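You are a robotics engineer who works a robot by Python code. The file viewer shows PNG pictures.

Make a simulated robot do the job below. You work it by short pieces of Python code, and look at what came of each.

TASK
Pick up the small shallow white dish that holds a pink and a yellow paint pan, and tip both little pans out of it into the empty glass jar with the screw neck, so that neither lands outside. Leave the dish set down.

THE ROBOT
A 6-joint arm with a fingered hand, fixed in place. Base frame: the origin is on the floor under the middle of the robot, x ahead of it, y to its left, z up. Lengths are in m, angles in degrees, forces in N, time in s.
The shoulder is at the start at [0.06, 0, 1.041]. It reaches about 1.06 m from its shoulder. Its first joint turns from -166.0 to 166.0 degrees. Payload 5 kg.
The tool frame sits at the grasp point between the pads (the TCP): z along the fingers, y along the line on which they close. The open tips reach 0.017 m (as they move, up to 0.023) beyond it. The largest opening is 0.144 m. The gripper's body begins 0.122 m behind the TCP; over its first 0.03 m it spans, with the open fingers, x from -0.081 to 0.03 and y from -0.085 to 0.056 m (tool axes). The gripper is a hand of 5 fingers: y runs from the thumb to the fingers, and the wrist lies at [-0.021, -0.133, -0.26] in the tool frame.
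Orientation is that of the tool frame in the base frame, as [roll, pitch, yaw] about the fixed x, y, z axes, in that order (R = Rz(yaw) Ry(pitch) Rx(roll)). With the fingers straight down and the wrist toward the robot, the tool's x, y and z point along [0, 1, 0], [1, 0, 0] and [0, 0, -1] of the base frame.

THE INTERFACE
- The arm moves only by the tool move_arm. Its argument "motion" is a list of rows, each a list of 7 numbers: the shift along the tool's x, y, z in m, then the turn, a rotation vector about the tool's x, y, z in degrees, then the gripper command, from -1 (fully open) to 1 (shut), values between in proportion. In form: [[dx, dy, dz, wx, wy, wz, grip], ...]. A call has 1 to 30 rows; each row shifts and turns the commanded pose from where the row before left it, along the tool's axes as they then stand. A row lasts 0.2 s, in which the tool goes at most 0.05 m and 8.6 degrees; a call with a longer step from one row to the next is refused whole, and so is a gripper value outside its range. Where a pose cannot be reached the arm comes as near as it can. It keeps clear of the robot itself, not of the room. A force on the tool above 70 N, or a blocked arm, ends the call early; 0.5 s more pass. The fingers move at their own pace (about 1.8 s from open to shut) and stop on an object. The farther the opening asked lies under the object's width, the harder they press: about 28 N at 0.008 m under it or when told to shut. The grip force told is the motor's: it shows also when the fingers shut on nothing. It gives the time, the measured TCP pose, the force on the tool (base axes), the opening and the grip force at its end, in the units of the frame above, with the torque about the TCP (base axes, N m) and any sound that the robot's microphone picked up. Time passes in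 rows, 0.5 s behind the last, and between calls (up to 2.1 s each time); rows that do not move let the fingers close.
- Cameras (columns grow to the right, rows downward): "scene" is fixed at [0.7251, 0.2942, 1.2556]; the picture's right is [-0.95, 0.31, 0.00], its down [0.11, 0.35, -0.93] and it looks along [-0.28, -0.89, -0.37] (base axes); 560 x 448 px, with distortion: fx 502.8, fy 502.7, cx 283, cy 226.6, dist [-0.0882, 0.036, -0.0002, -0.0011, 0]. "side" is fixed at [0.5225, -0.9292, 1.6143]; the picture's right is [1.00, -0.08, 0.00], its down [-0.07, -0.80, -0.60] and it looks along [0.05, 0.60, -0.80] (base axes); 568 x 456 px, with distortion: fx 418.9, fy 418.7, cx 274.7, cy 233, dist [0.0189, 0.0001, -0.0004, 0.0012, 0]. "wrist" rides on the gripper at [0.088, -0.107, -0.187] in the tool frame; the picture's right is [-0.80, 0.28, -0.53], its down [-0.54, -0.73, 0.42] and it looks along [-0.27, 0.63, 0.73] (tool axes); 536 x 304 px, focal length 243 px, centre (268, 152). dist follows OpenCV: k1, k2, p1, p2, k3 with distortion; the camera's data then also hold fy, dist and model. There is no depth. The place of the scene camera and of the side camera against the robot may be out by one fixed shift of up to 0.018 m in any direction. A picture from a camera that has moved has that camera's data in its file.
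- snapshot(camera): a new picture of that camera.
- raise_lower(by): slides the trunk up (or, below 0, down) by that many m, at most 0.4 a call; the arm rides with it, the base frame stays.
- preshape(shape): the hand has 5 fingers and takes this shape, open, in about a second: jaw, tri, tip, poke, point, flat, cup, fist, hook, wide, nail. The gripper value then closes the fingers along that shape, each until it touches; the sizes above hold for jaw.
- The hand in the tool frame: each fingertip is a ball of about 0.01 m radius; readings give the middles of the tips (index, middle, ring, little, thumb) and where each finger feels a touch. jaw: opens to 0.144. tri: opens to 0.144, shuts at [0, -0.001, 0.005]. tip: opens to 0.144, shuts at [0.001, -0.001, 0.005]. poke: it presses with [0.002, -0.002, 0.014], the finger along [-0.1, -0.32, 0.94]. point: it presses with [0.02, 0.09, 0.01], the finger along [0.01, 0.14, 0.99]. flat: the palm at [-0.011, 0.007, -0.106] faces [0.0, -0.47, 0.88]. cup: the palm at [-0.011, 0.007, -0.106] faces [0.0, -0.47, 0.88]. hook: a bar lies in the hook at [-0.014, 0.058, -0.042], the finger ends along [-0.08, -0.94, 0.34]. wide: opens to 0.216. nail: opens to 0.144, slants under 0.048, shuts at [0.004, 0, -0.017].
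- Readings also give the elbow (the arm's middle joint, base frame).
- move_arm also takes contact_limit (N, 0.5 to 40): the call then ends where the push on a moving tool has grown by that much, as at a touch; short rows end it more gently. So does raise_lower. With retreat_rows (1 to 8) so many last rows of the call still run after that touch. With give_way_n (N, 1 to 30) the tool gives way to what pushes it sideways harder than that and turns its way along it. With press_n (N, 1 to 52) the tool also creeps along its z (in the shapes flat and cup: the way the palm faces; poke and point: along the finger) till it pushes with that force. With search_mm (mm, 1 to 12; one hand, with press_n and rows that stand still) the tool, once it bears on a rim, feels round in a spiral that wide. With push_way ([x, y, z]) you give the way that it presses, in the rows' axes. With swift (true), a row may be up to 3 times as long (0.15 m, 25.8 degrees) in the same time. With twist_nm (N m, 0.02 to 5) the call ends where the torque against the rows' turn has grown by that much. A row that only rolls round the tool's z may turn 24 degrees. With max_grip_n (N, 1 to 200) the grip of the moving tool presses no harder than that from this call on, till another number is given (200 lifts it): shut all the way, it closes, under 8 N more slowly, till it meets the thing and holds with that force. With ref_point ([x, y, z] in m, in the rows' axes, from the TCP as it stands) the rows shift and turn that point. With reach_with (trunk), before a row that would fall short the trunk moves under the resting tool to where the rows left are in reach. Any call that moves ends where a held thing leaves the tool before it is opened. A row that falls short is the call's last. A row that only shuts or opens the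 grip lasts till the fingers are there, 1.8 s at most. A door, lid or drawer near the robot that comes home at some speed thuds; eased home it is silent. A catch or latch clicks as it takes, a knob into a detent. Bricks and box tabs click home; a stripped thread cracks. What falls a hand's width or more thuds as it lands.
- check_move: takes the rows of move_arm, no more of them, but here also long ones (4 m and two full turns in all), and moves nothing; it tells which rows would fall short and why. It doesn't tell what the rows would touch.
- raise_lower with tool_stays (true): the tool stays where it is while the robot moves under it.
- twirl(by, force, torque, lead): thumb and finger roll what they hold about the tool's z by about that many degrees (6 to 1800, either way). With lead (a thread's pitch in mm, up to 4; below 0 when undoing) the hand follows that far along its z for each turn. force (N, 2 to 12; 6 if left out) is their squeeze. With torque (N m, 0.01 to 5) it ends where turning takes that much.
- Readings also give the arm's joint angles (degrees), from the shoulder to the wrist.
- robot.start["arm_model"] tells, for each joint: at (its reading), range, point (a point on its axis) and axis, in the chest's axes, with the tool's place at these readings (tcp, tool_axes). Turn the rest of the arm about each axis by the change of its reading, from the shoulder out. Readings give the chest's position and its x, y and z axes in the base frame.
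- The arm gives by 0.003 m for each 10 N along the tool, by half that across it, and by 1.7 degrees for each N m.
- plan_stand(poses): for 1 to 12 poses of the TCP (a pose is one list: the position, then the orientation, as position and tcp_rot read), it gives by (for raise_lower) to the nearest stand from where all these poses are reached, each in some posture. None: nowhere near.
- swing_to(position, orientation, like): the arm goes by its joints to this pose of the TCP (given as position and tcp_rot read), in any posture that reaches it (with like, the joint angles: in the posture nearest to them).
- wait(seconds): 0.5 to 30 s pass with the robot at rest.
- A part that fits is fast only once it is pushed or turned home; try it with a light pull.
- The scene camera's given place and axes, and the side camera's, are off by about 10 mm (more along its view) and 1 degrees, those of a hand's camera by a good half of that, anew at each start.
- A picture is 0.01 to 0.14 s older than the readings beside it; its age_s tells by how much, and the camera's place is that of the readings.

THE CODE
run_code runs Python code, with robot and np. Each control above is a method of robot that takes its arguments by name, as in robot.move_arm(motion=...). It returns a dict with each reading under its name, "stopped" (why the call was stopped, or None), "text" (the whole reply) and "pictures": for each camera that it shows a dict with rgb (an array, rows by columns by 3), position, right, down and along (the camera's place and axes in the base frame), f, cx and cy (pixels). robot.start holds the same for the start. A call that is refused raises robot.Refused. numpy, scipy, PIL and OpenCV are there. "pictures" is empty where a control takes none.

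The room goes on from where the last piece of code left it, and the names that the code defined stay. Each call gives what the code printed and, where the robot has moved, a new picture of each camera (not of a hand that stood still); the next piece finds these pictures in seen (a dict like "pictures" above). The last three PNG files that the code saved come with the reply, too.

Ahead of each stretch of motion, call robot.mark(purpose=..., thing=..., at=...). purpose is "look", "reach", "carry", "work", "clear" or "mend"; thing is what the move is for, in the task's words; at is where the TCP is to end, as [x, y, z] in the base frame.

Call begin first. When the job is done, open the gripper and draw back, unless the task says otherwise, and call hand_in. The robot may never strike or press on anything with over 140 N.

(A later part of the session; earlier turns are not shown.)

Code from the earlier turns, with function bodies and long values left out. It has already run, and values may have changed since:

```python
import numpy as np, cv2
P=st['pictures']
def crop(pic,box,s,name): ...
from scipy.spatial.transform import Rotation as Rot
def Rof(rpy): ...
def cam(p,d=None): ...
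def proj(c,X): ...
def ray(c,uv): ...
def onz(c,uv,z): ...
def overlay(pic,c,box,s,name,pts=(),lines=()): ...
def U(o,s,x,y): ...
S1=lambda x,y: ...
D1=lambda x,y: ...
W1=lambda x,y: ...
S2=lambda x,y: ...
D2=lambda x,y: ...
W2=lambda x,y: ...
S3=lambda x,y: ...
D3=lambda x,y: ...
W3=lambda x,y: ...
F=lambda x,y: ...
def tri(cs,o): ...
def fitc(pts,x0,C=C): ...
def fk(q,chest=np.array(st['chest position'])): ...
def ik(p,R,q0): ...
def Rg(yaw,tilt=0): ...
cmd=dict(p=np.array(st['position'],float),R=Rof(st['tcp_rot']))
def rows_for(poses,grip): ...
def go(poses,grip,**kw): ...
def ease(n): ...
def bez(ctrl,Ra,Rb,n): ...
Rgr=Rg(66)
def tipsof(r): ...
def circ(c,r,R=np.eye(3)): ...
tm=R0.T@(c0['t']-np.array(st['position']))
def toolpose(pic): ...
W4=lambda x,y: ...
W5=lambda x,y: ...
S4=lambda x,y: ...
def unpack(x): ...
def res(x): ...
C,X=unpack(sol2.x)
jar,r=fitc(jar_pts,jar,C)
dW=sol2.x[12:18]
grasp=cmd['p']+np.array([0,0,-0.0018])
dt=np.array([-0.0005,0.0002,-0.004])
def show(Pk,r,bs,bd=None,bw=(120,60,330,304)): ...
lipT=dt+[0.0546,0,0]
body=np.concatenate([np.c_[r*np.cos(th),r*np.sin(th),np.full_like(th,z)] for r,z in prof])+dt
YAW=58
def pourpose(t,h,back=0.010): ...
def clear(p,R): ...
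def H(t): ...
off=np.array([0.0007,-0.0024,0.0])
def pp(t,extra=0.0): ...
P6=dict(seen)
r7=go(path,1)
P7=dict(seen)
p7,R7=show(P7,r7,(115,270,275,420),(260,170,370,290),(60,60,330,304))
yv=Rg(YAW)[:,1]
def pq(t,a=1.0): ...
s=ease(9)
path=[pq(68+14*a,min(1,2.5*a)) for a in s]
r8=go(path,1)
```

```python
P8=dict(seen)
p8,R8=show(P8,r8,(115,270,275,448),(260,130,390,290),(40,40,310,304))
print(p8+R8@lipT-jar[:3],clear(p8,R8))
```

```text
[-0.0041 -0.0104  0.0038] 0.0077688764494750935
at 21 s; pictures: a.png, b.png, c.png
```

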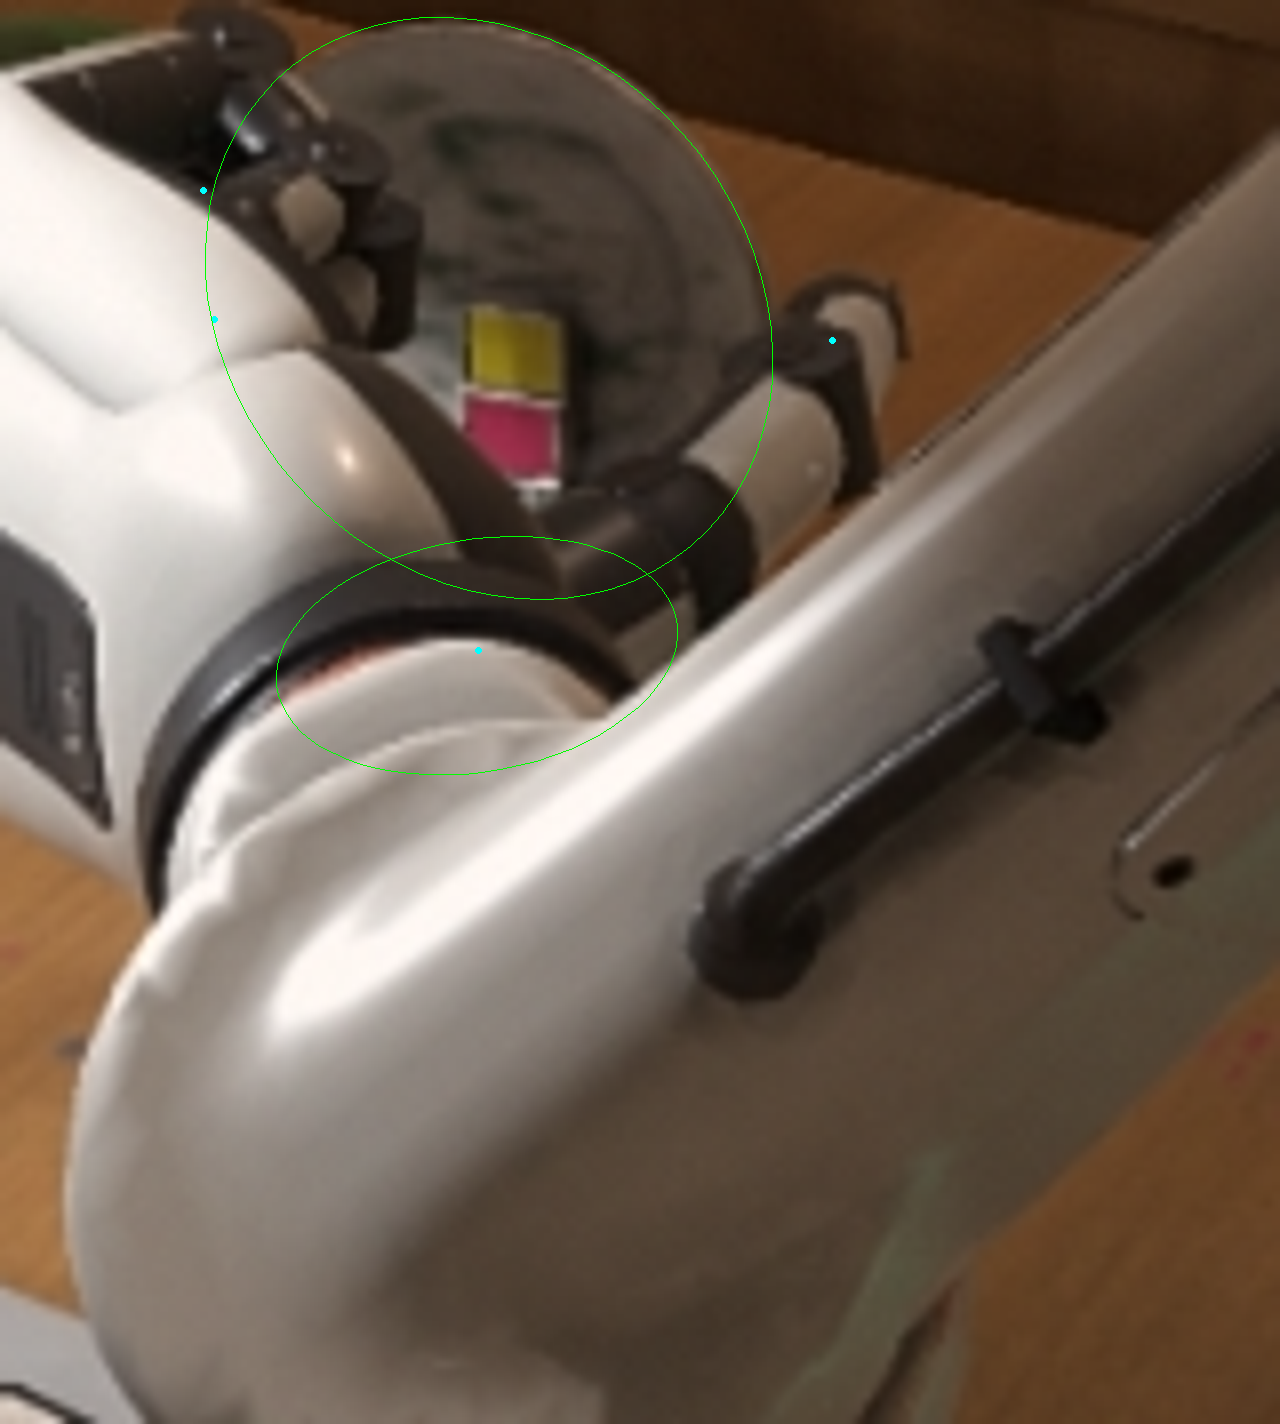

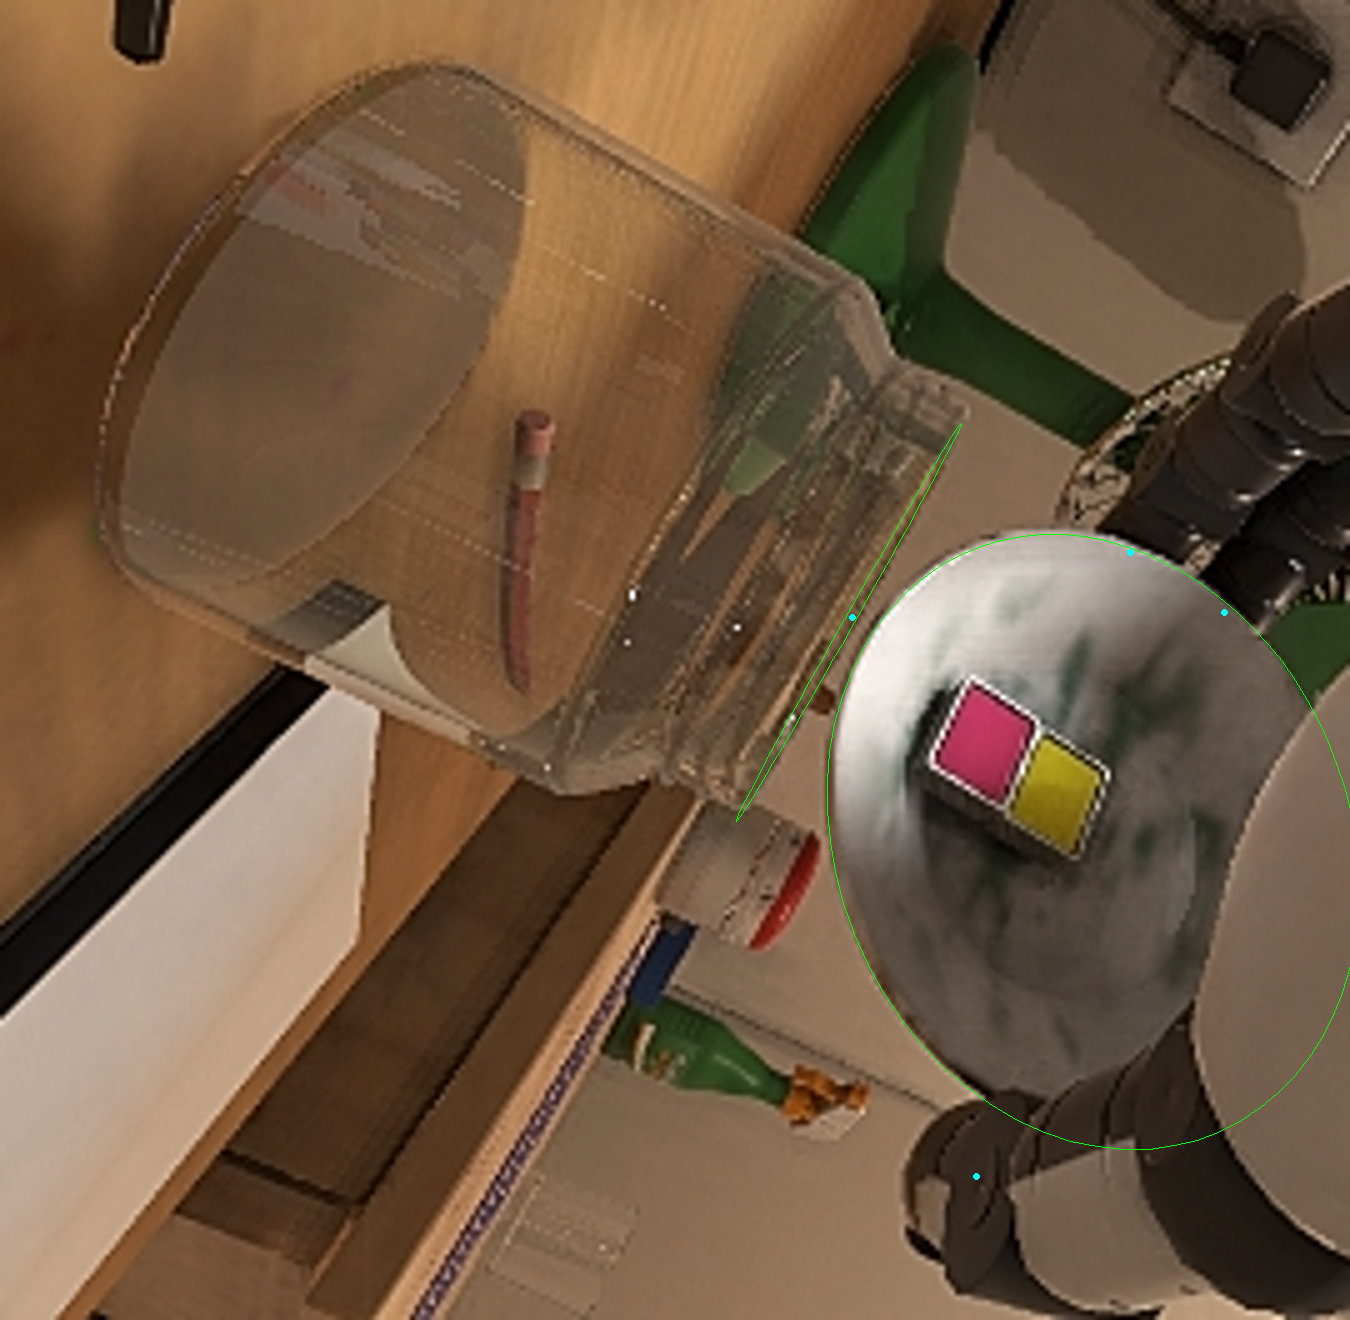

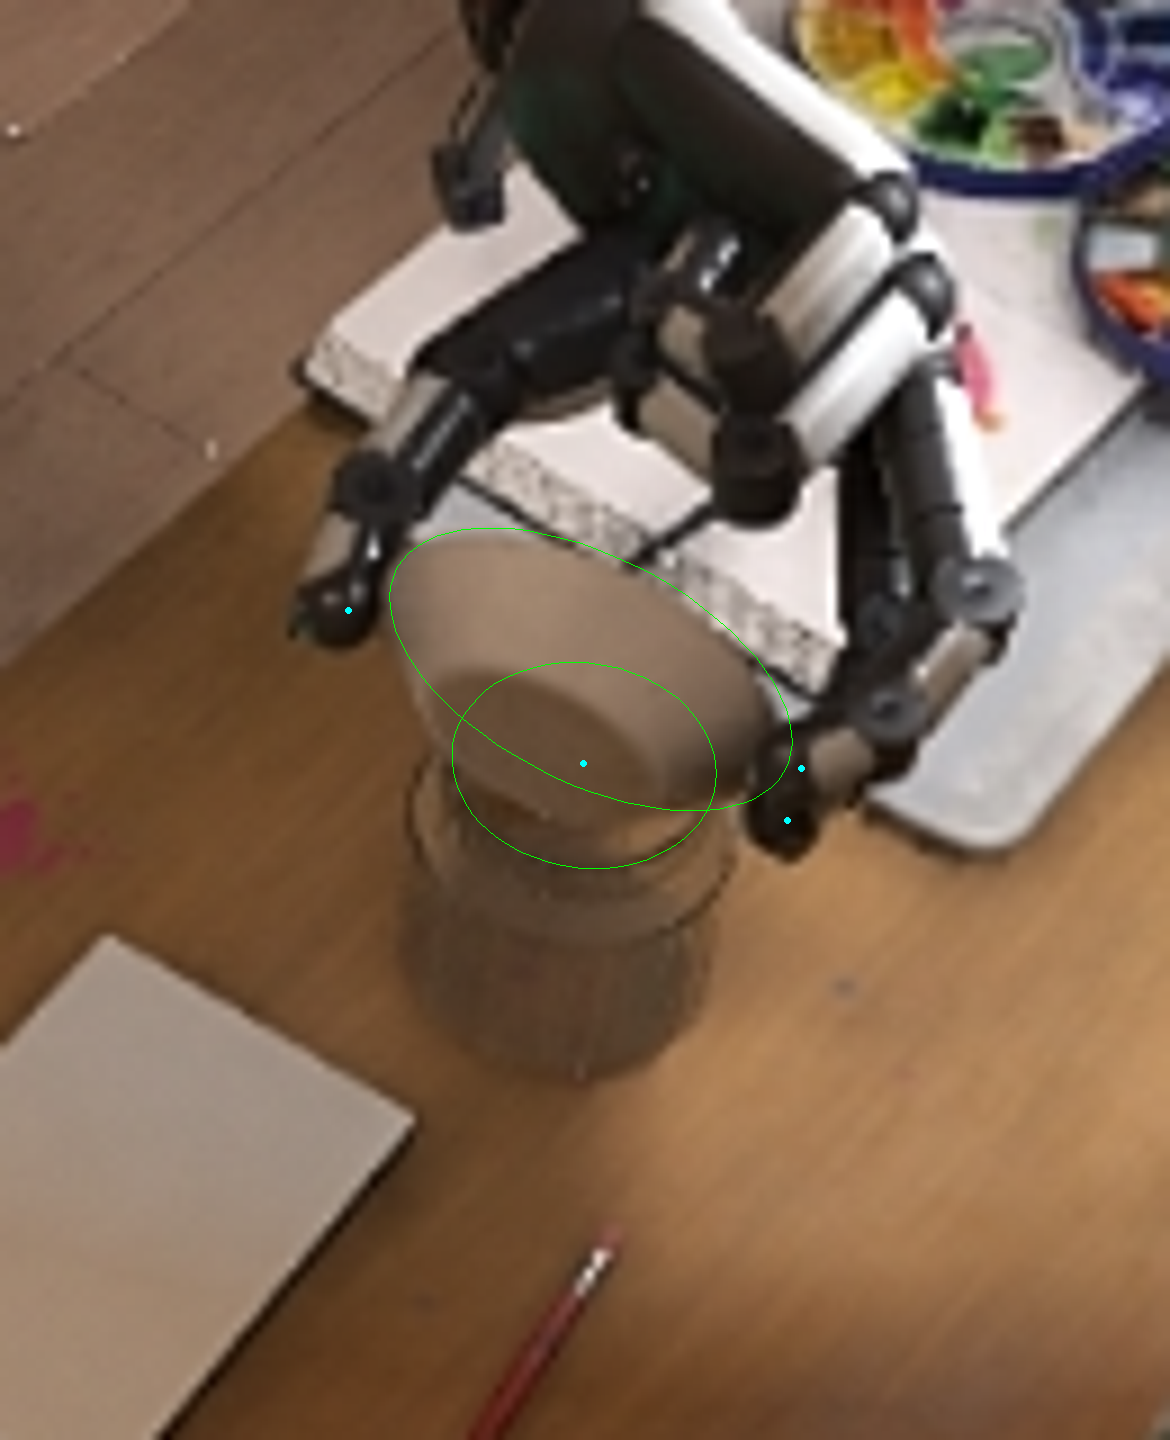

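```python
crop(P['side'],(285,140,400,230),11,'a.png')
crop(P['wrist'],(120,0,240,60),11,'b.png')
c6=cam(P6['wrist'],dW)
overlay(P6['scene'],C['scene'],(175,260,245,365),11,'c.png',[c6['t']],[circ(c6['t'],0.02,C['scene']['R'].T)])
c8=cam(P8['wrist'],dW)
for uv in [U((40,40),5,985,742),U((40,40),5,1057,796),U((40,40),5,930,760),U((40,40),5,972,678)]:
    d=R8.T@ray(c8,uv)[0]; o=R8.T@(c8['t']-p8); print(o+d*(0.0037-o[2])/d[2]-dt)
```

```text
[0.0266 0.0014 0.0077]
[ 0.0101 -0.0004  0.0077]
[ 0.0342 -0.0071  0.0077]
[0.0337 0.0111 0.0077]
at 21 s; pictures: a.png, b.png, c.png
```

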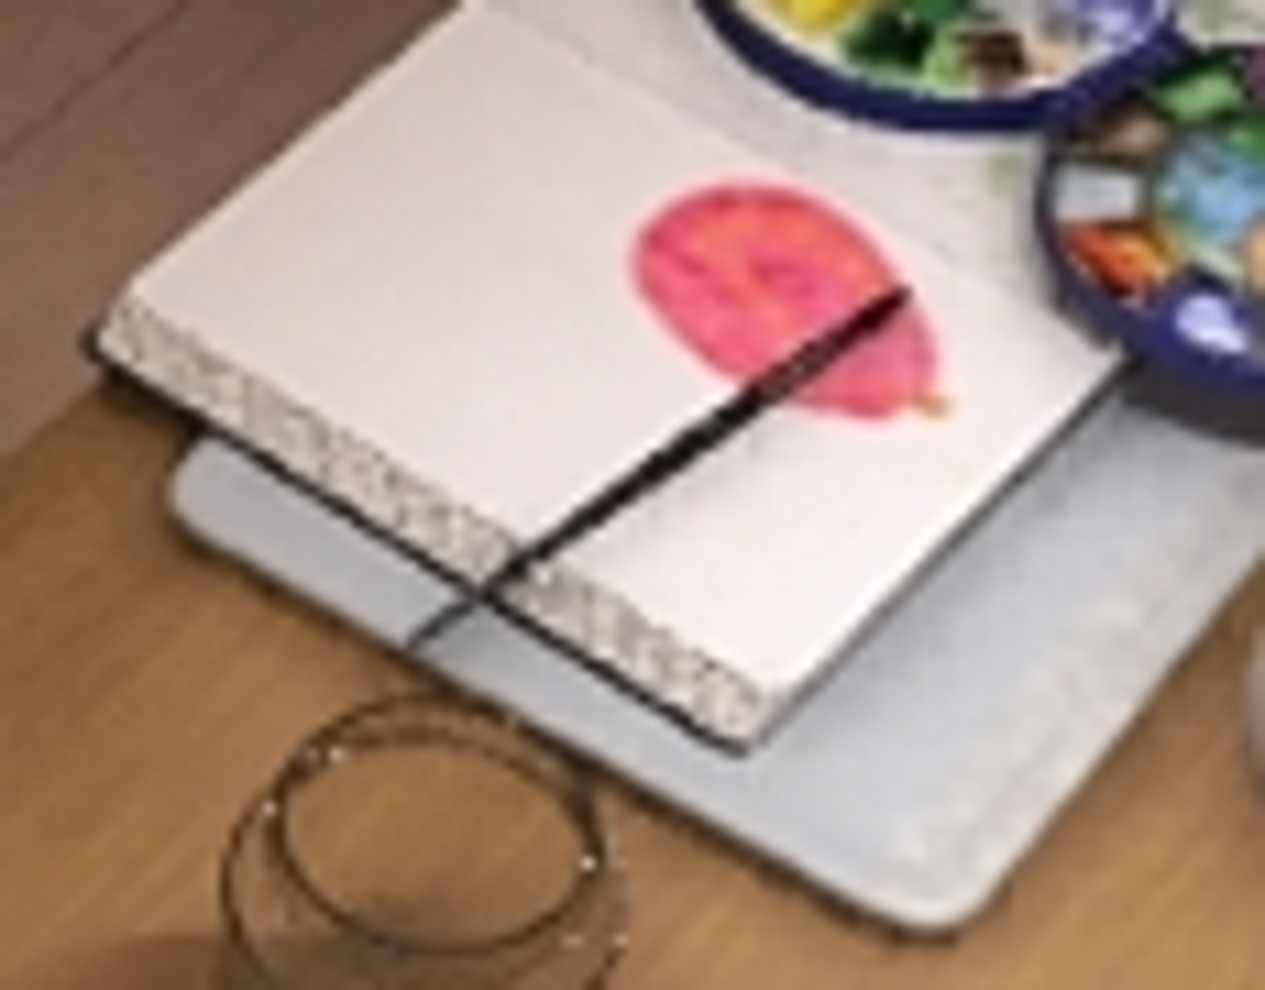

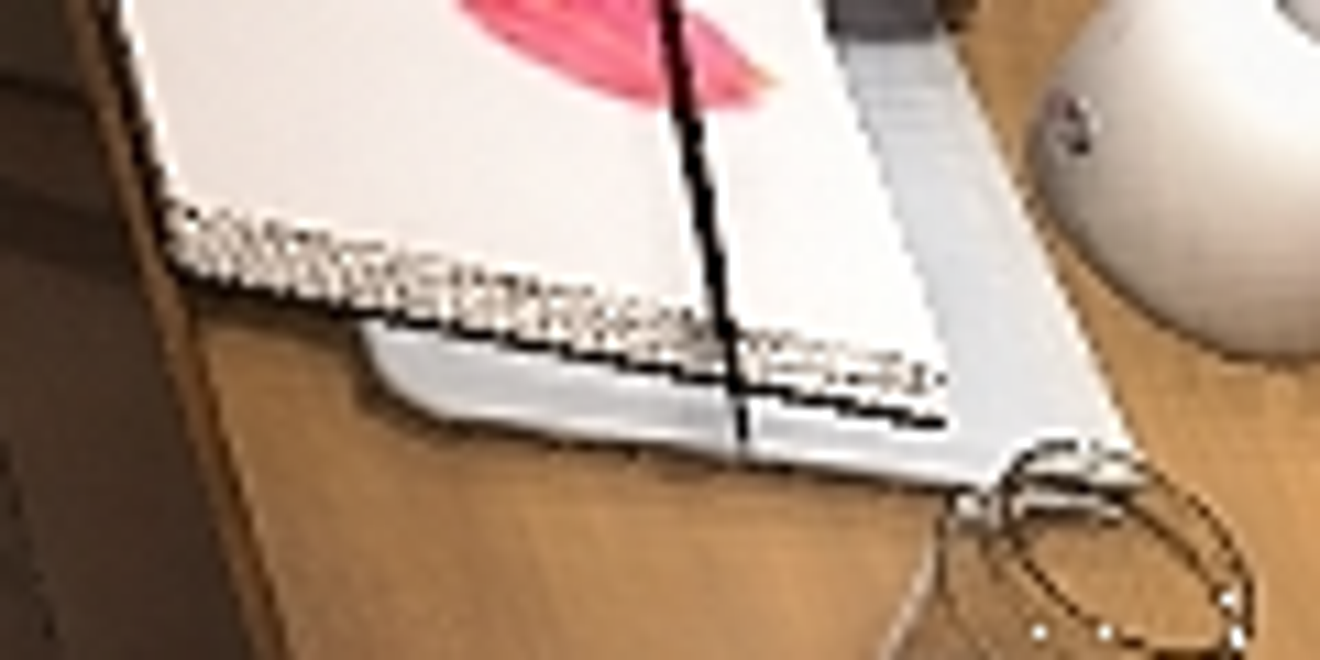

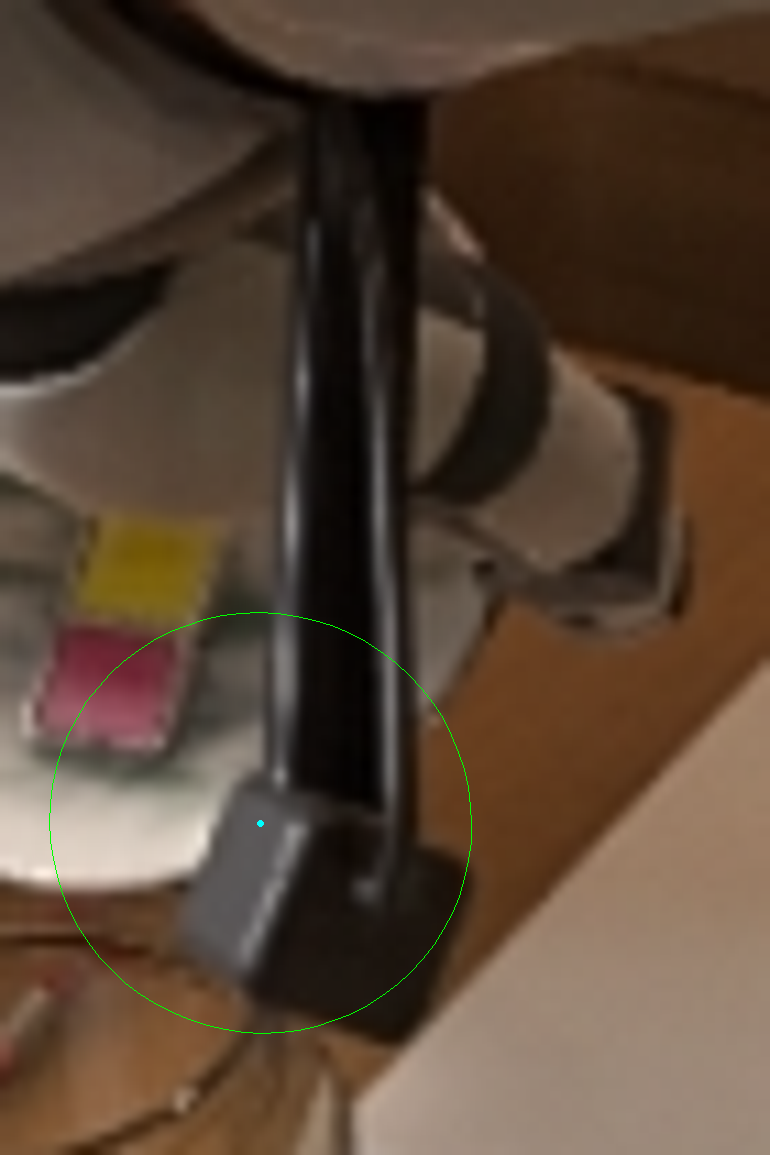

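```python
B=lambda x,y:U((285,140),11,x,y); Wb=lambda x,y:U((120,0),11,x,y)
for n,a,b in [('bookL',B(132,285),Wb(178,200)),('bookR',B(775,700),Wb(945,365)),('knot',B(935,405),Wb(770,80))]:
    print(n,tri(C,dict(side=a,wrist=b)))
print('brush end',onz(C['side'],B(905,292),0.772))
camT=np.array([0.092,-0.116,-0.198])
off=cmd['p']-p8; print('off',off)
off=np.array([0.0005,-0.002,0.001])
def pose2(t,phi,yaw,h=0.005,back=0.013):
    R=Rg(yaw,t)@Rot.from_rotvec([0,0,-np.radians(phi)]).as_matrix()
    lip=dt+0.0546*np.array([np.cos(np.radians(phi)),np.sin(np.radians(phi)),0])
    G=Rg(yaw)
    return jar[:3]-back*G[:,0]+(0.002+0.0002*phi)*G[:,1]+[0,0,h]-R@lip+off,R
q=np.array(r8['joint angles']); allp=[]
for t,phi,yaw in [(82,0,58),(85,3,60),(88,6,62),(91,9,64),(95,12,67),(99,14,73),(103,16,79),(107,17,85)]:
    p,R=pose2(t,phi,yaw); q,c=ik(p,R,q); allp.append((p,R))
    print(t,p.round(4),q.round(0),'cam',(p+R@camT).round(3),'wrist',fk(q)[2][5:].round(2).tolist(),'clear',round(clear(p-off,R),4))
print(cmd['p']); print(robot.check_move(motion=rows_for(allp,1))['text'])
```

```text
bookL [ 0.6697 -0.091   0.7598]
bookR [ 0.8085 -0.2399  0.76  ]
knot [ 0.8672 -0.1484  0.7604]
brush end [[ 0.8638 -0.1189  0.772 ]]
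off [ 0.     -0.003   0.0013]
82 [ 0.6961 -0.3461  0.8837] [   5.   60.    0.   71. -120.   93.   18.] cam [ 0.708 -0.108  0.82 ] wrist [[0.72, -0.06, 0.94], [0.72, -0.13, 0.93]] clear 0.0084
85 [ 0.6988 -0.3444  0.8842] [   5.   60.    0.   72. -121.   92.   16.] cam [ 0.697 -0.107  0.816] wrist [[0.71, -0.06, 0.93], [0.72, -0.13, 0.93]] clear 0.0085
88 [ 0.7013 -0.3425  0.8846] [   5.   60.    0.   74. -123.   91.   13.] cam [ 0.685 -0.107  0.812] wrist [[0.71, -0.05, 0.93], [0.72, -0.12, 0.92]] clear 0.0085
91 [ 0.7037 -0.3404  0.8849] [   4.   60.    0.   75. -124.   91.   10.] cam [ 0.674 -0.107  0.809] wrist [[0.7, -0.05, 0.92], [0.72, -0.12, 0.92]] clear 0.0085
95 [ 0.7066 -0.3373  0.885 ] [   4.   60.    0.   77. -127.   91.    8.] cam [ 0.659 -0.109  0.802] wrist [[0.69, -0.05, 0.91], [0.71, -0.11, 0.91]] clear 0.0086
99 [ 0.7094 -0.3338  0.8848] [   4.   59.    0.   83. -134.   89.   11.] cam [ 0.635 -0.117  0.793] wrist [[0.67, -0.04, 0.9], [0.69, -0.11, 0.9]] clear 0.0088
103 [ 0.7115 -0.33    0.8844] [   4.   58.    0.   88. -141.   89.   12.] cam [ 0.612 -0.127  0.785] wrist [[0.64, -0.05, 0.88], [0.67, -0.11, 0.88]] clear 0.0089
107 [ 0.7125 -0.3258  0.8837] [   5.   57.    0.   93. -150.   91.   15.] cam [ 0.59  -0.141  0.774] wrist [[0.61, -0.05, 0.86], [0.65, -0.11, 0.87]] clear 0.0088
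[ 0.6969 -0.3457  0.8827]
every row is in reach
fingertips at the last pose, as now bent (base frame): [[0.766, -0.345, 0.857], [0.773, -0.338, 0.88], [0.727, -0.227, 0.891], [0.731, -0.215, 0.905], [0.655, -0.318, 0.903]]
at 21 s; pictures: scene, wrist, side
```

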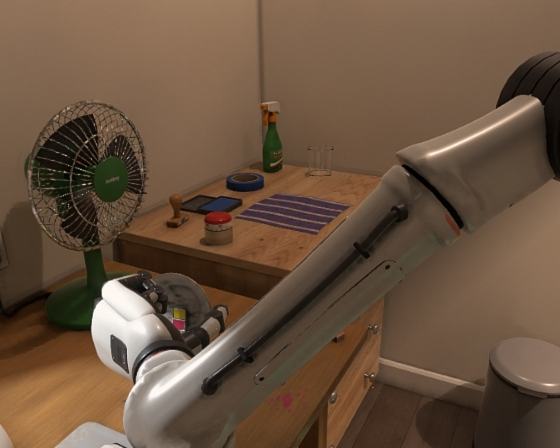

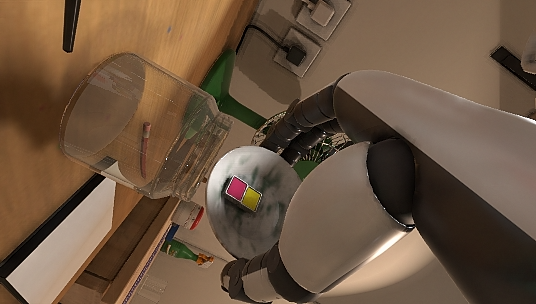

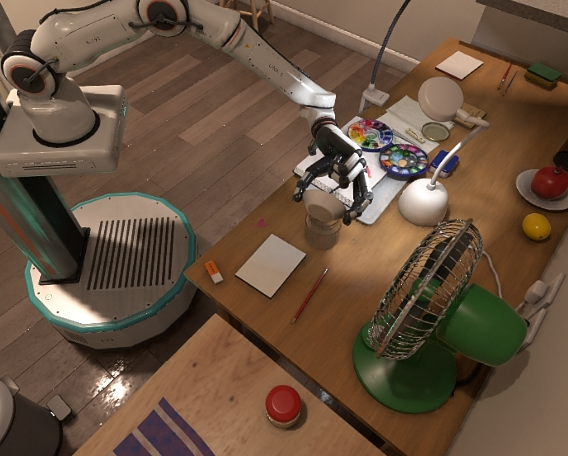

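```python
s=ease(10); d0=cmd['p']-pose2(82,0,58,h=0.004)[0]
path=[]
for a in s:
    p,R=pose2(82+13*a,10*a,58+10*a,h=0.004); path.append((p+d0*(1-a),R))
robot.mark(purpose='work',thing='tip the paint pans from the dish into the glass jar',at=[float(v) for v in path[-1][0]])
r9=go(path,1)
```

```text
t: 23.6
position: [0.7069, -0.3371, 0.884]
tcp_rot: [-62.5, 78.9, -175.2]
wrist_force: [0.2, 0.5, -1.5]
wrist_torque: [0.01, -0.01, -0.01]
grip_width: 0.1015
finger_force: 10.2
shape: tri
fingertips: [[0.0132, 0.0595, 0.0059], [-0.012, 0.0603, 0.0058], [-0.0359, -0.0059, -0.0928], [-0.0523, -0.0077, -0.0997], [0.0, -0.0624, 0.005]]
touch: [[0.0114, 0.0521, 0.0068], [-0.0104, 0.0511, 0.0061], -, -, [0.0023, -0.0543, 0.0036]]
joint angles: [4.0, 59.7, 0.0, 78.4, -129.7, 91.4, 11.4]
elbow: [0.3825, -0.0229, 1.188]
joints allow a turn about the tool's z of: [50.0, -70.0]
trunk travel left (down, up): [-0.45, 0.14]
chest position: [0.0009, 0.0006, 1.0409]
chest axes: [[1.0, 0.0, -0.0019], [0.0, 1.0, 0.0], [0.0019, 0.0, 1.0]]
at 24 s; pictures: scene, wrist, side
```

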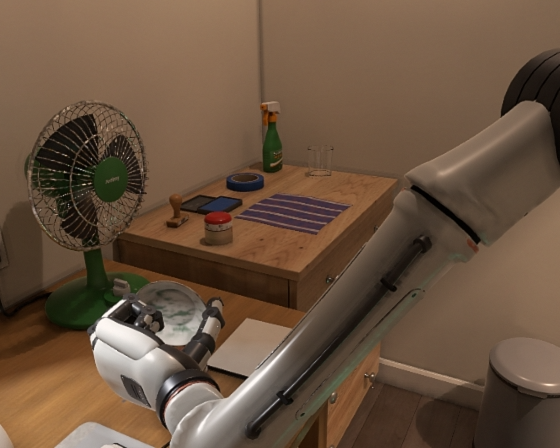

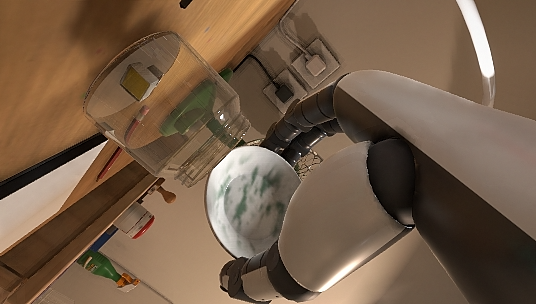

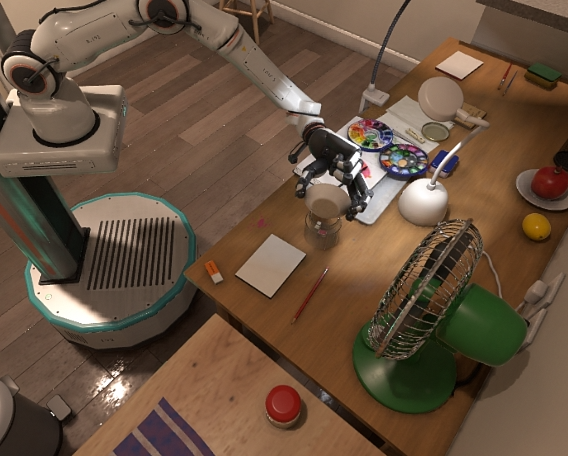

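```python
P9=dict(seen)
p9,R9=show(P9,r9,(115,270,275,448),(260,130,390,290),(40,40,310,304))
print(p9+R9@lipT-jar[:3],clear(p9,R9))
```

```text
[-0.009  -0.0096  0.0062] 0.00903033863403591
at 24 s; pictures: a.png, b.png, c.png
```

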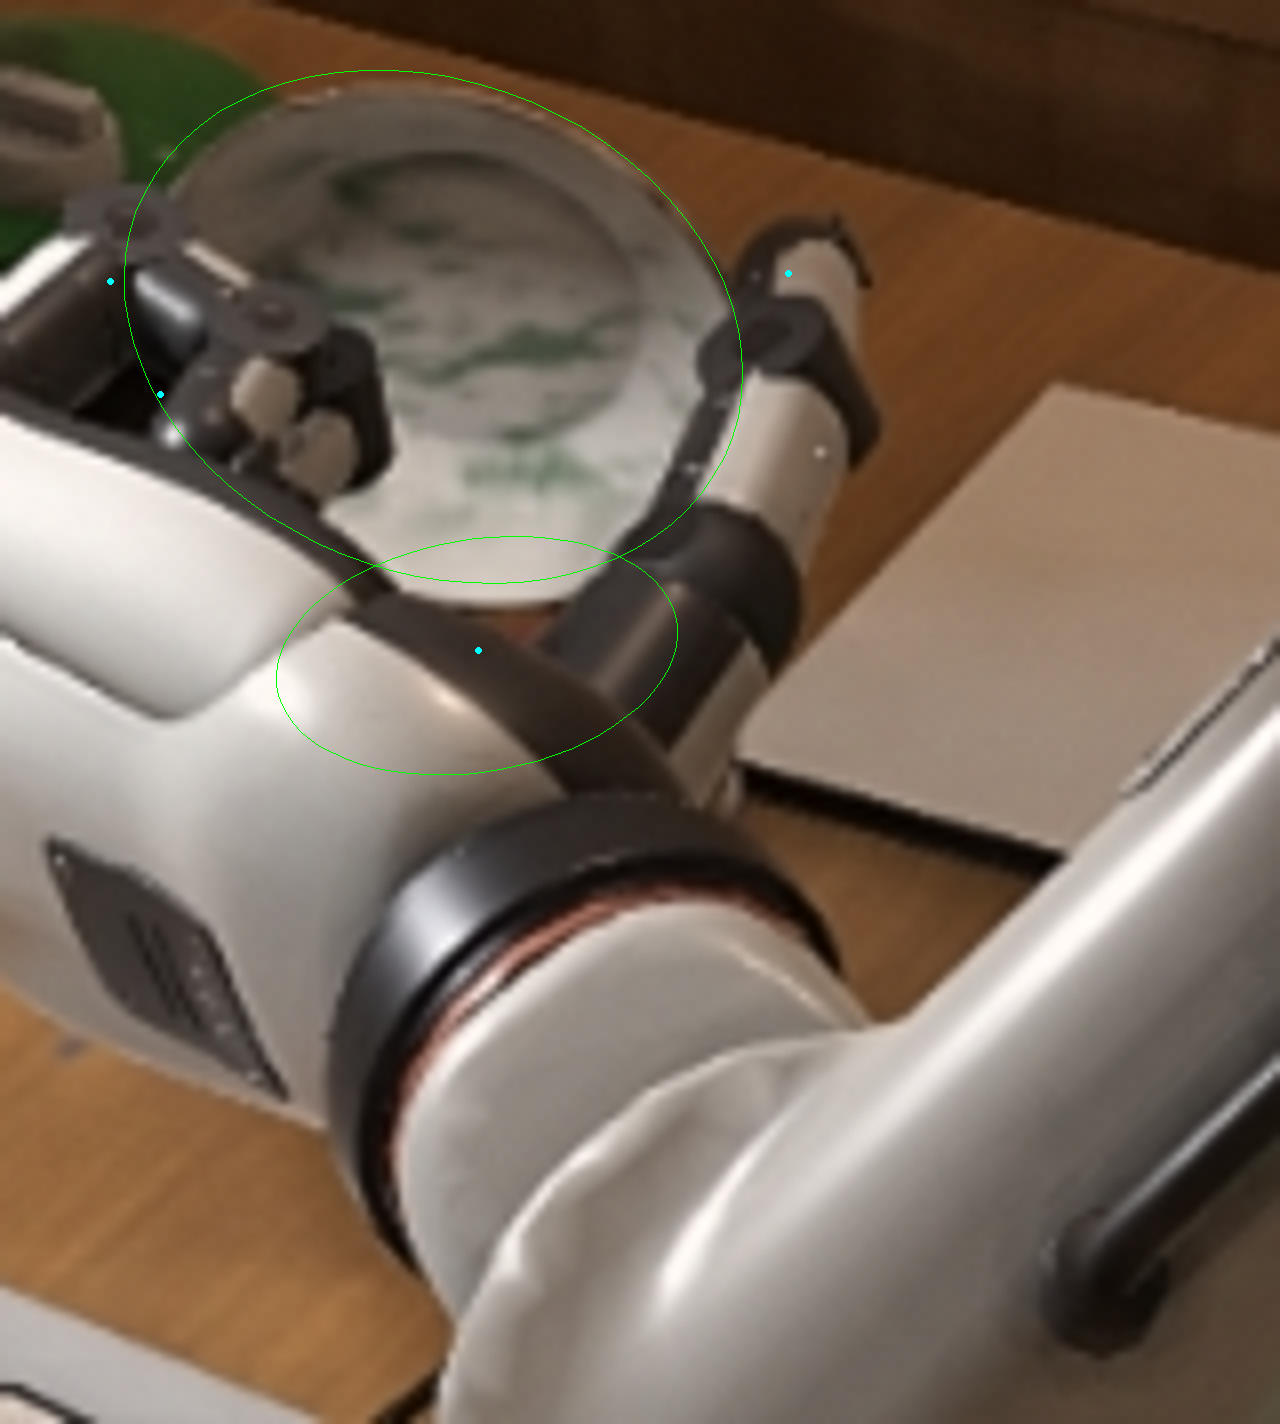

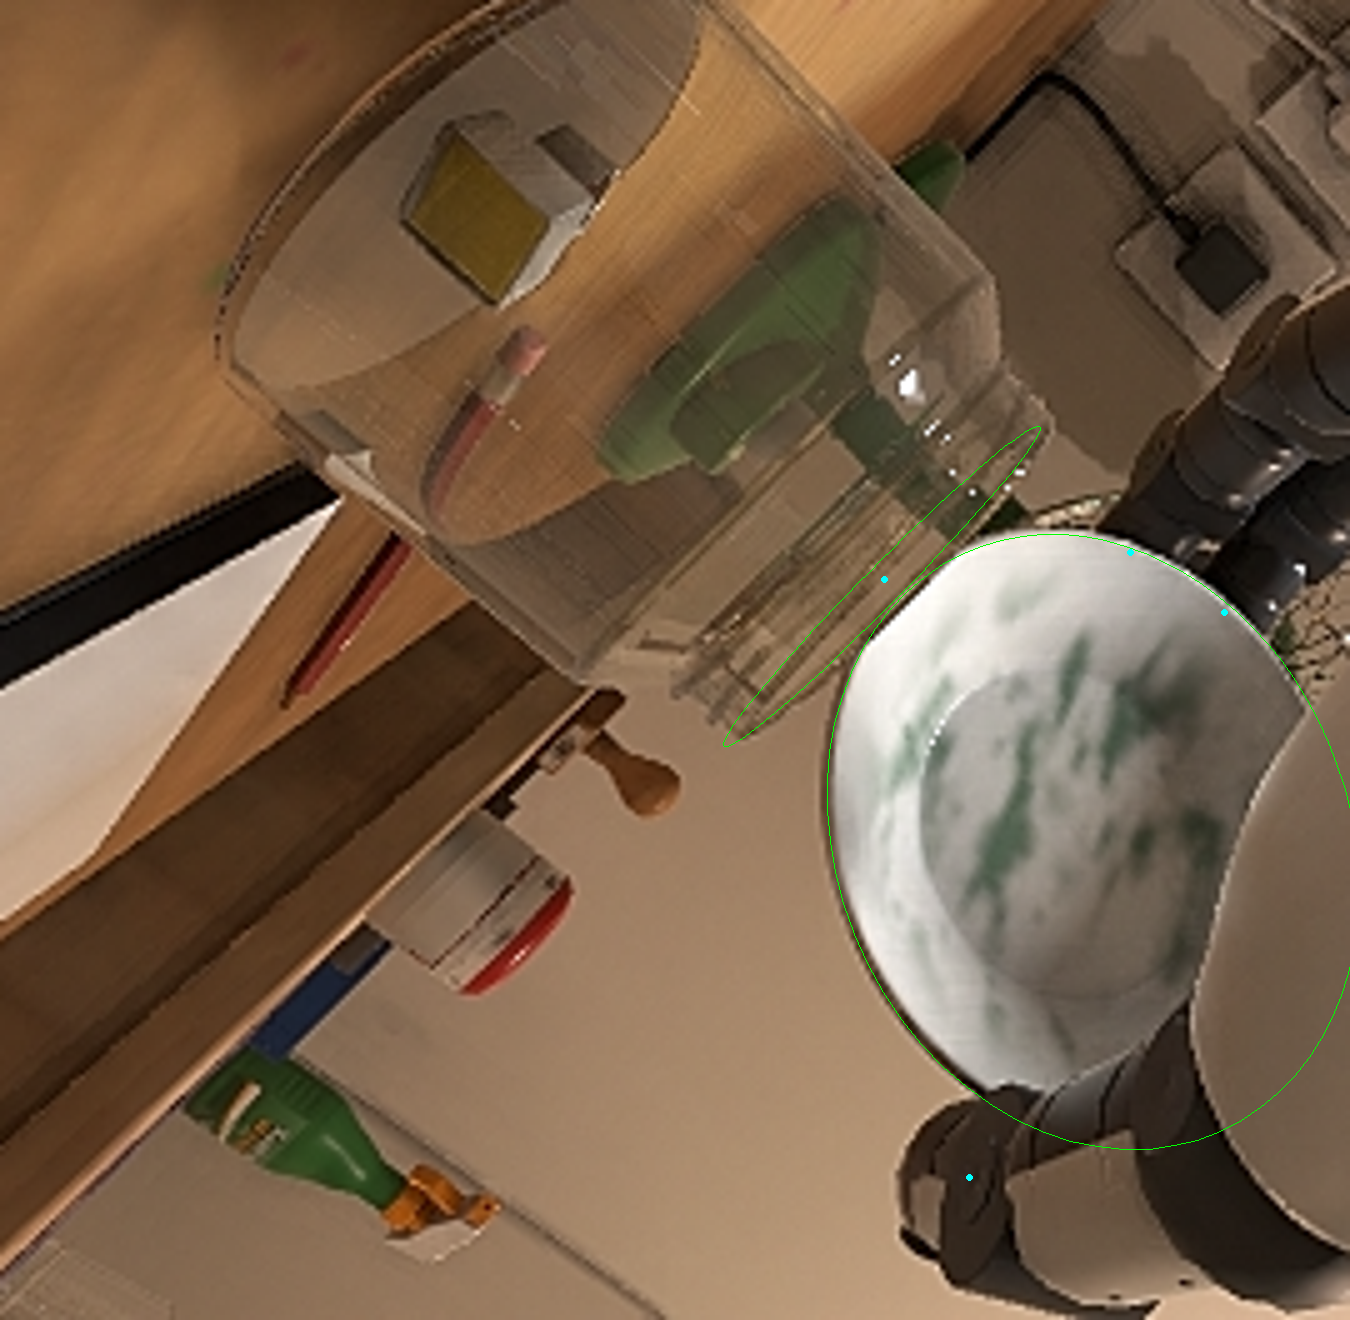

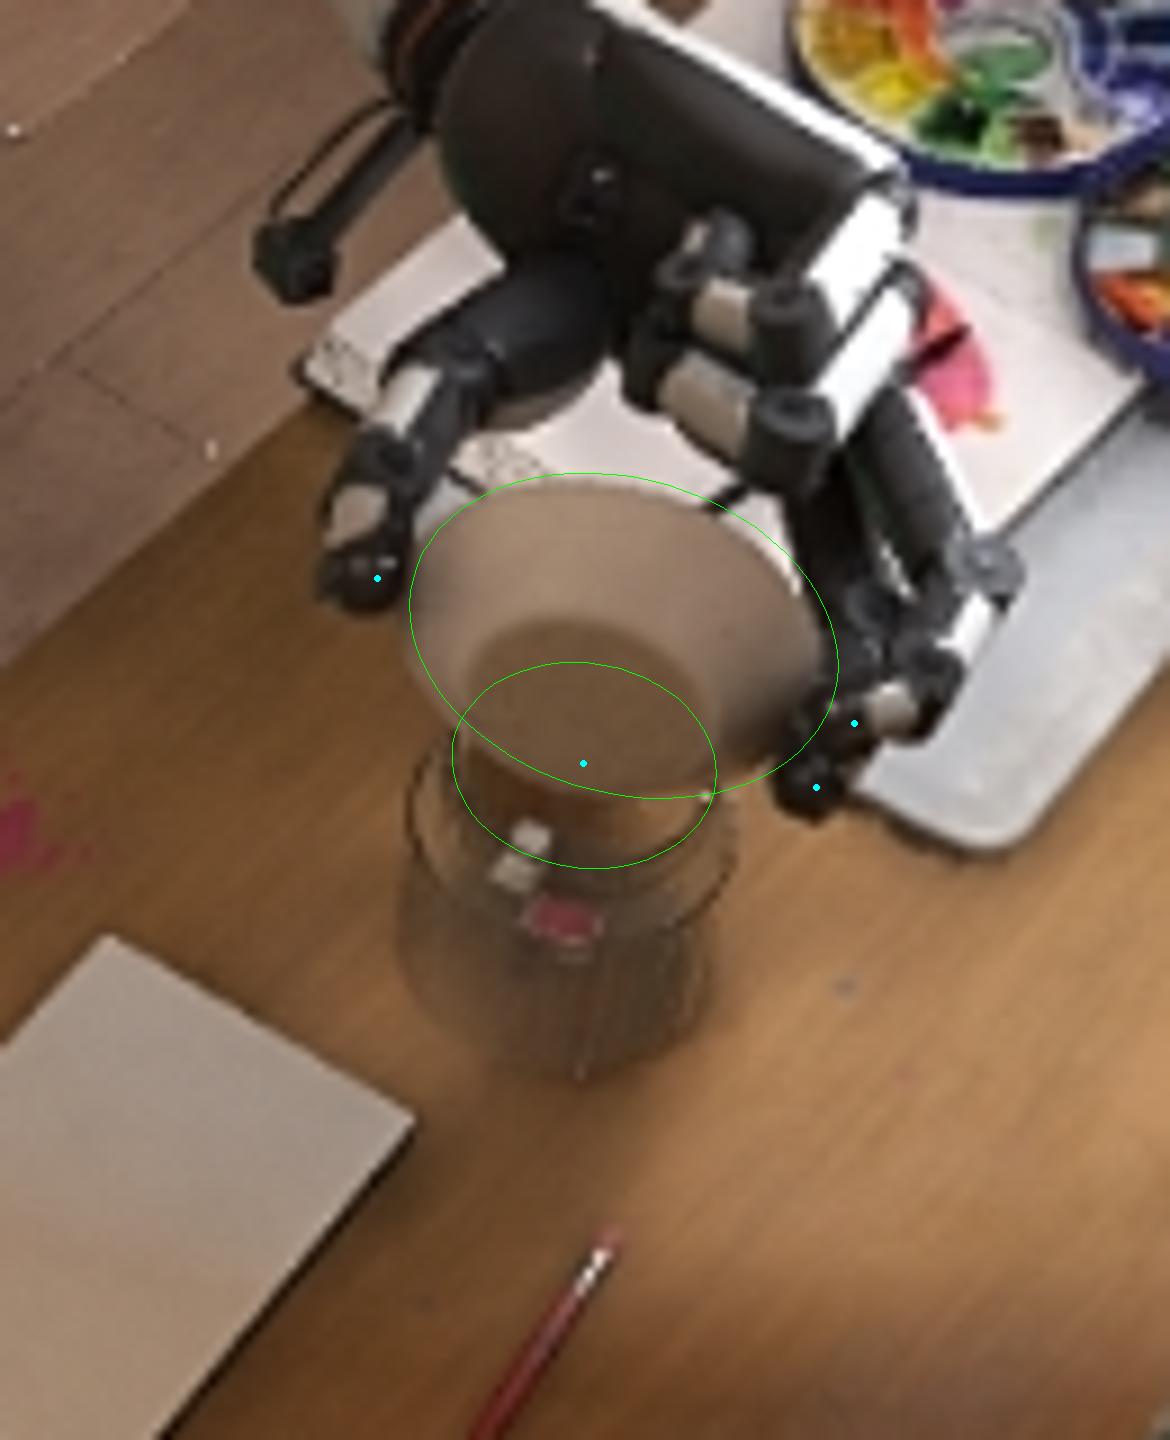

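```python
above=grasp+np.array([0,0,0.012])
n=24
pos=bez([cmd['p'],cmd['p']+[-0.02,-0.025,0.06],above+[0.03,0.035,0.10],above+[0,0,0.06],above],Rgr,Rgr,n)
path=[]
for i,(p,_) in enumerate(pos):
    a=min(1,(i+1)/(n-4)); a=0.35*a+0.65*(3*a*a-2*a**3)
    R=Rg(68-2*a-12*np.sin(np.pi*a),95*(1-a))@Rot.from_rotvec([0,0,-np.radians(10*max(0,1-2*a))]).as_matrix()
    path.append((p,R))
rows=rows_for(path,1); q=np.array(r9['joint angles'])
for (p,R),row in zip(path,rows):
    q,c=ik(p,R,q); print(p.round(3),q.round(0),'cam',(p+R@camT).round(3),'low',round((p+body@R.T)[:,2].min(),3),round(clear(p-off,R),3),round(np.linalg.norm(row[:3]),3),round(np.linalg.norm(row[3:6]),1))
print(robot.check_move(motion=rows)['text'])
```

```text
[ 0.703 -0.341  0.89 ] [   5.   58.    0.   79. -128.   90.   12.] cam [ 0.659 -0.112  0.809] low 0.836 0.013 0.008 2.3
[ 0.698 -0.348  0.897] [   5.   56.    0.   80. -125.   88.   14.] cam [ 0.661 -0.114  0.824] low 0.843 0.018 0.011 3.2
[ 0.69  -0.357  0.903] [   6.   54.    0.   81. -122.   85.   15.] cam [ 0.662 -0.119  0.841] low 0.849 0.021 0.014 4.1
[ 0.68  -0.369  0.908] [   8.   51.    0.   82. -118.   82.   18.] cam [ 0.662 -0.127  0.86 ] low 0.854 0.028 0.016 4.8
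[ 0.668 -0.382  0.912] [  10.   48.    0.   83. -114.   79.   20.] cam [ 0.661 -0.137  0.88 ] low 0.859 0.037 0.018 5.4
[ 0.655 -0.397  0.916] [  12.   45.    0.   85. -110.   75.   23.] cam [ 0.659 -0.15   0.901] low 0.864 0.05 0.02 5.8
[ 0.641 -0.413  0.918] [  14.   42.    0.   87. -105.   70.   26.] cam [ 0.654 -0.166  0.922] low 0.869 0.065 0.021 6.2
[ 0.627 -0.43   0.92 ] [  17.   39.    0.   89. -101.   65.   29.] cam [ 0.646 -0.185  0.944] low 0.873 0.082 0.023 6.4
[ 0.611 -0.448  0.921] [ 21.  36.   0.  91. -96.  59.  32.] cam [ 0.634 -0.206  0.966] low 0.878 0.1 0.024 6.5
[ 0.595 -0.466  0.922] [ 25.  33.   0.  93. -91.  52.  34.] cam [ 0.619 -0.229  0.987] low 0.882 0.12 0.025 6.5
[ 0.578 -0.485  0.921] [ 30.  30.   0.  94. -83.  44.  33.] cam [ 0.597 -0.255  1.009] low 0.884 0.14 0.025 6.3
[ 0.562 -0.504  0.92 ] [ 35.  28.   0.  95. -73.  35.  29.] cam [ 0.572 -0.283  1.029] low 0.884 0.162 0.025 6.2
[ 0.545 -0.523  0.918] [ 40.  27.   0.  95. -58.  28.  18.] cam [ 0.545 -0.312  1.046] low 0.884 0.184 0.025 6.1
[ 0.529 -0.542  0.915] [ 45.  27.   0.  94. -36.  23.  -2.] cam [ 0.516 -0.342  1.061] low 0.883 0.206 0.025 5.9
[ 0.513 -0.56   0.911] [ 50.  28.   0.  92. -10.  23. -28.] cam [ 0.488 -0.373  1.071] low 0.882 0.228 0.025 5.6
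[ 0.498 -0.578  0.907] [ 55.  30.   0.  89.   8.  27. -49.] cam [ 0.46  -0.404  1.079] low 0.879 0.249 0.024 5.1
[ 0.483 -0.594  0.901] [ 59.  33.   0.  85.  18.  33. -63.] cam [ 0.435 -0.434  1.083] low 0.875 0.269 0.023 4.6
[ 0.47  -0.609  0.894] [ 62.  36.   0.  81.  22.  39. -71.] cam [ 0.413 -0.461  1.083] low 0.87 0.287 0.021 3.9
[ 0.458 -0.623  0.885] [ 65.  39.   0.  77.  24.  45. -76.] cam [ 0.394 -0.484  1.079] low 0.863 0.303 0.02 3.1
[ 0.449 -0.634  0.874] [ 67.  42.   0.  74.  25.  49. -79.] cam [ 0.38  -0.503  1.072] low 0.854 0.316 0.018 2.3
[ 0.442 -0.642  0.862] [ 68.  44.   0.  73.  26.  49. -81.] cam [ 0.373 -0.51   1.06 ] low 0.842 0.325 0.016 0.0
[ 0.438 -0.646  0.85 ] [ 68.  45.   0.  73.  27.  48. -82.] cam [ 0.37  -0.515  1.048] low 0.829 0.329 0.014 0.0
[ 0.437 -0.647  0.839] [ 68.  46.   0.  73.  28.  47. -83.] cam [ 0.368 -0.516  1.037] low 0.818 0.33 0.011 0.0
[ 0.437 -0.648  0.831] [ 68.  46.   0.  73.  29.  46. -83.] cam [ 0.368 -0.516  1.029] low 0.81 0.331 0.008 0.0
every row is in reach
fingertips at the last pose, as now bent (base frame): [[0.498, -0.66, 0.825], [0.488, -0.682, 0.825], [0.418, -0.677, 0.924], [0.409, -0.692, 0.931], [0.381, -0.622, 0.826]]
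at 24 s; pictures: scene, wrist, side
```

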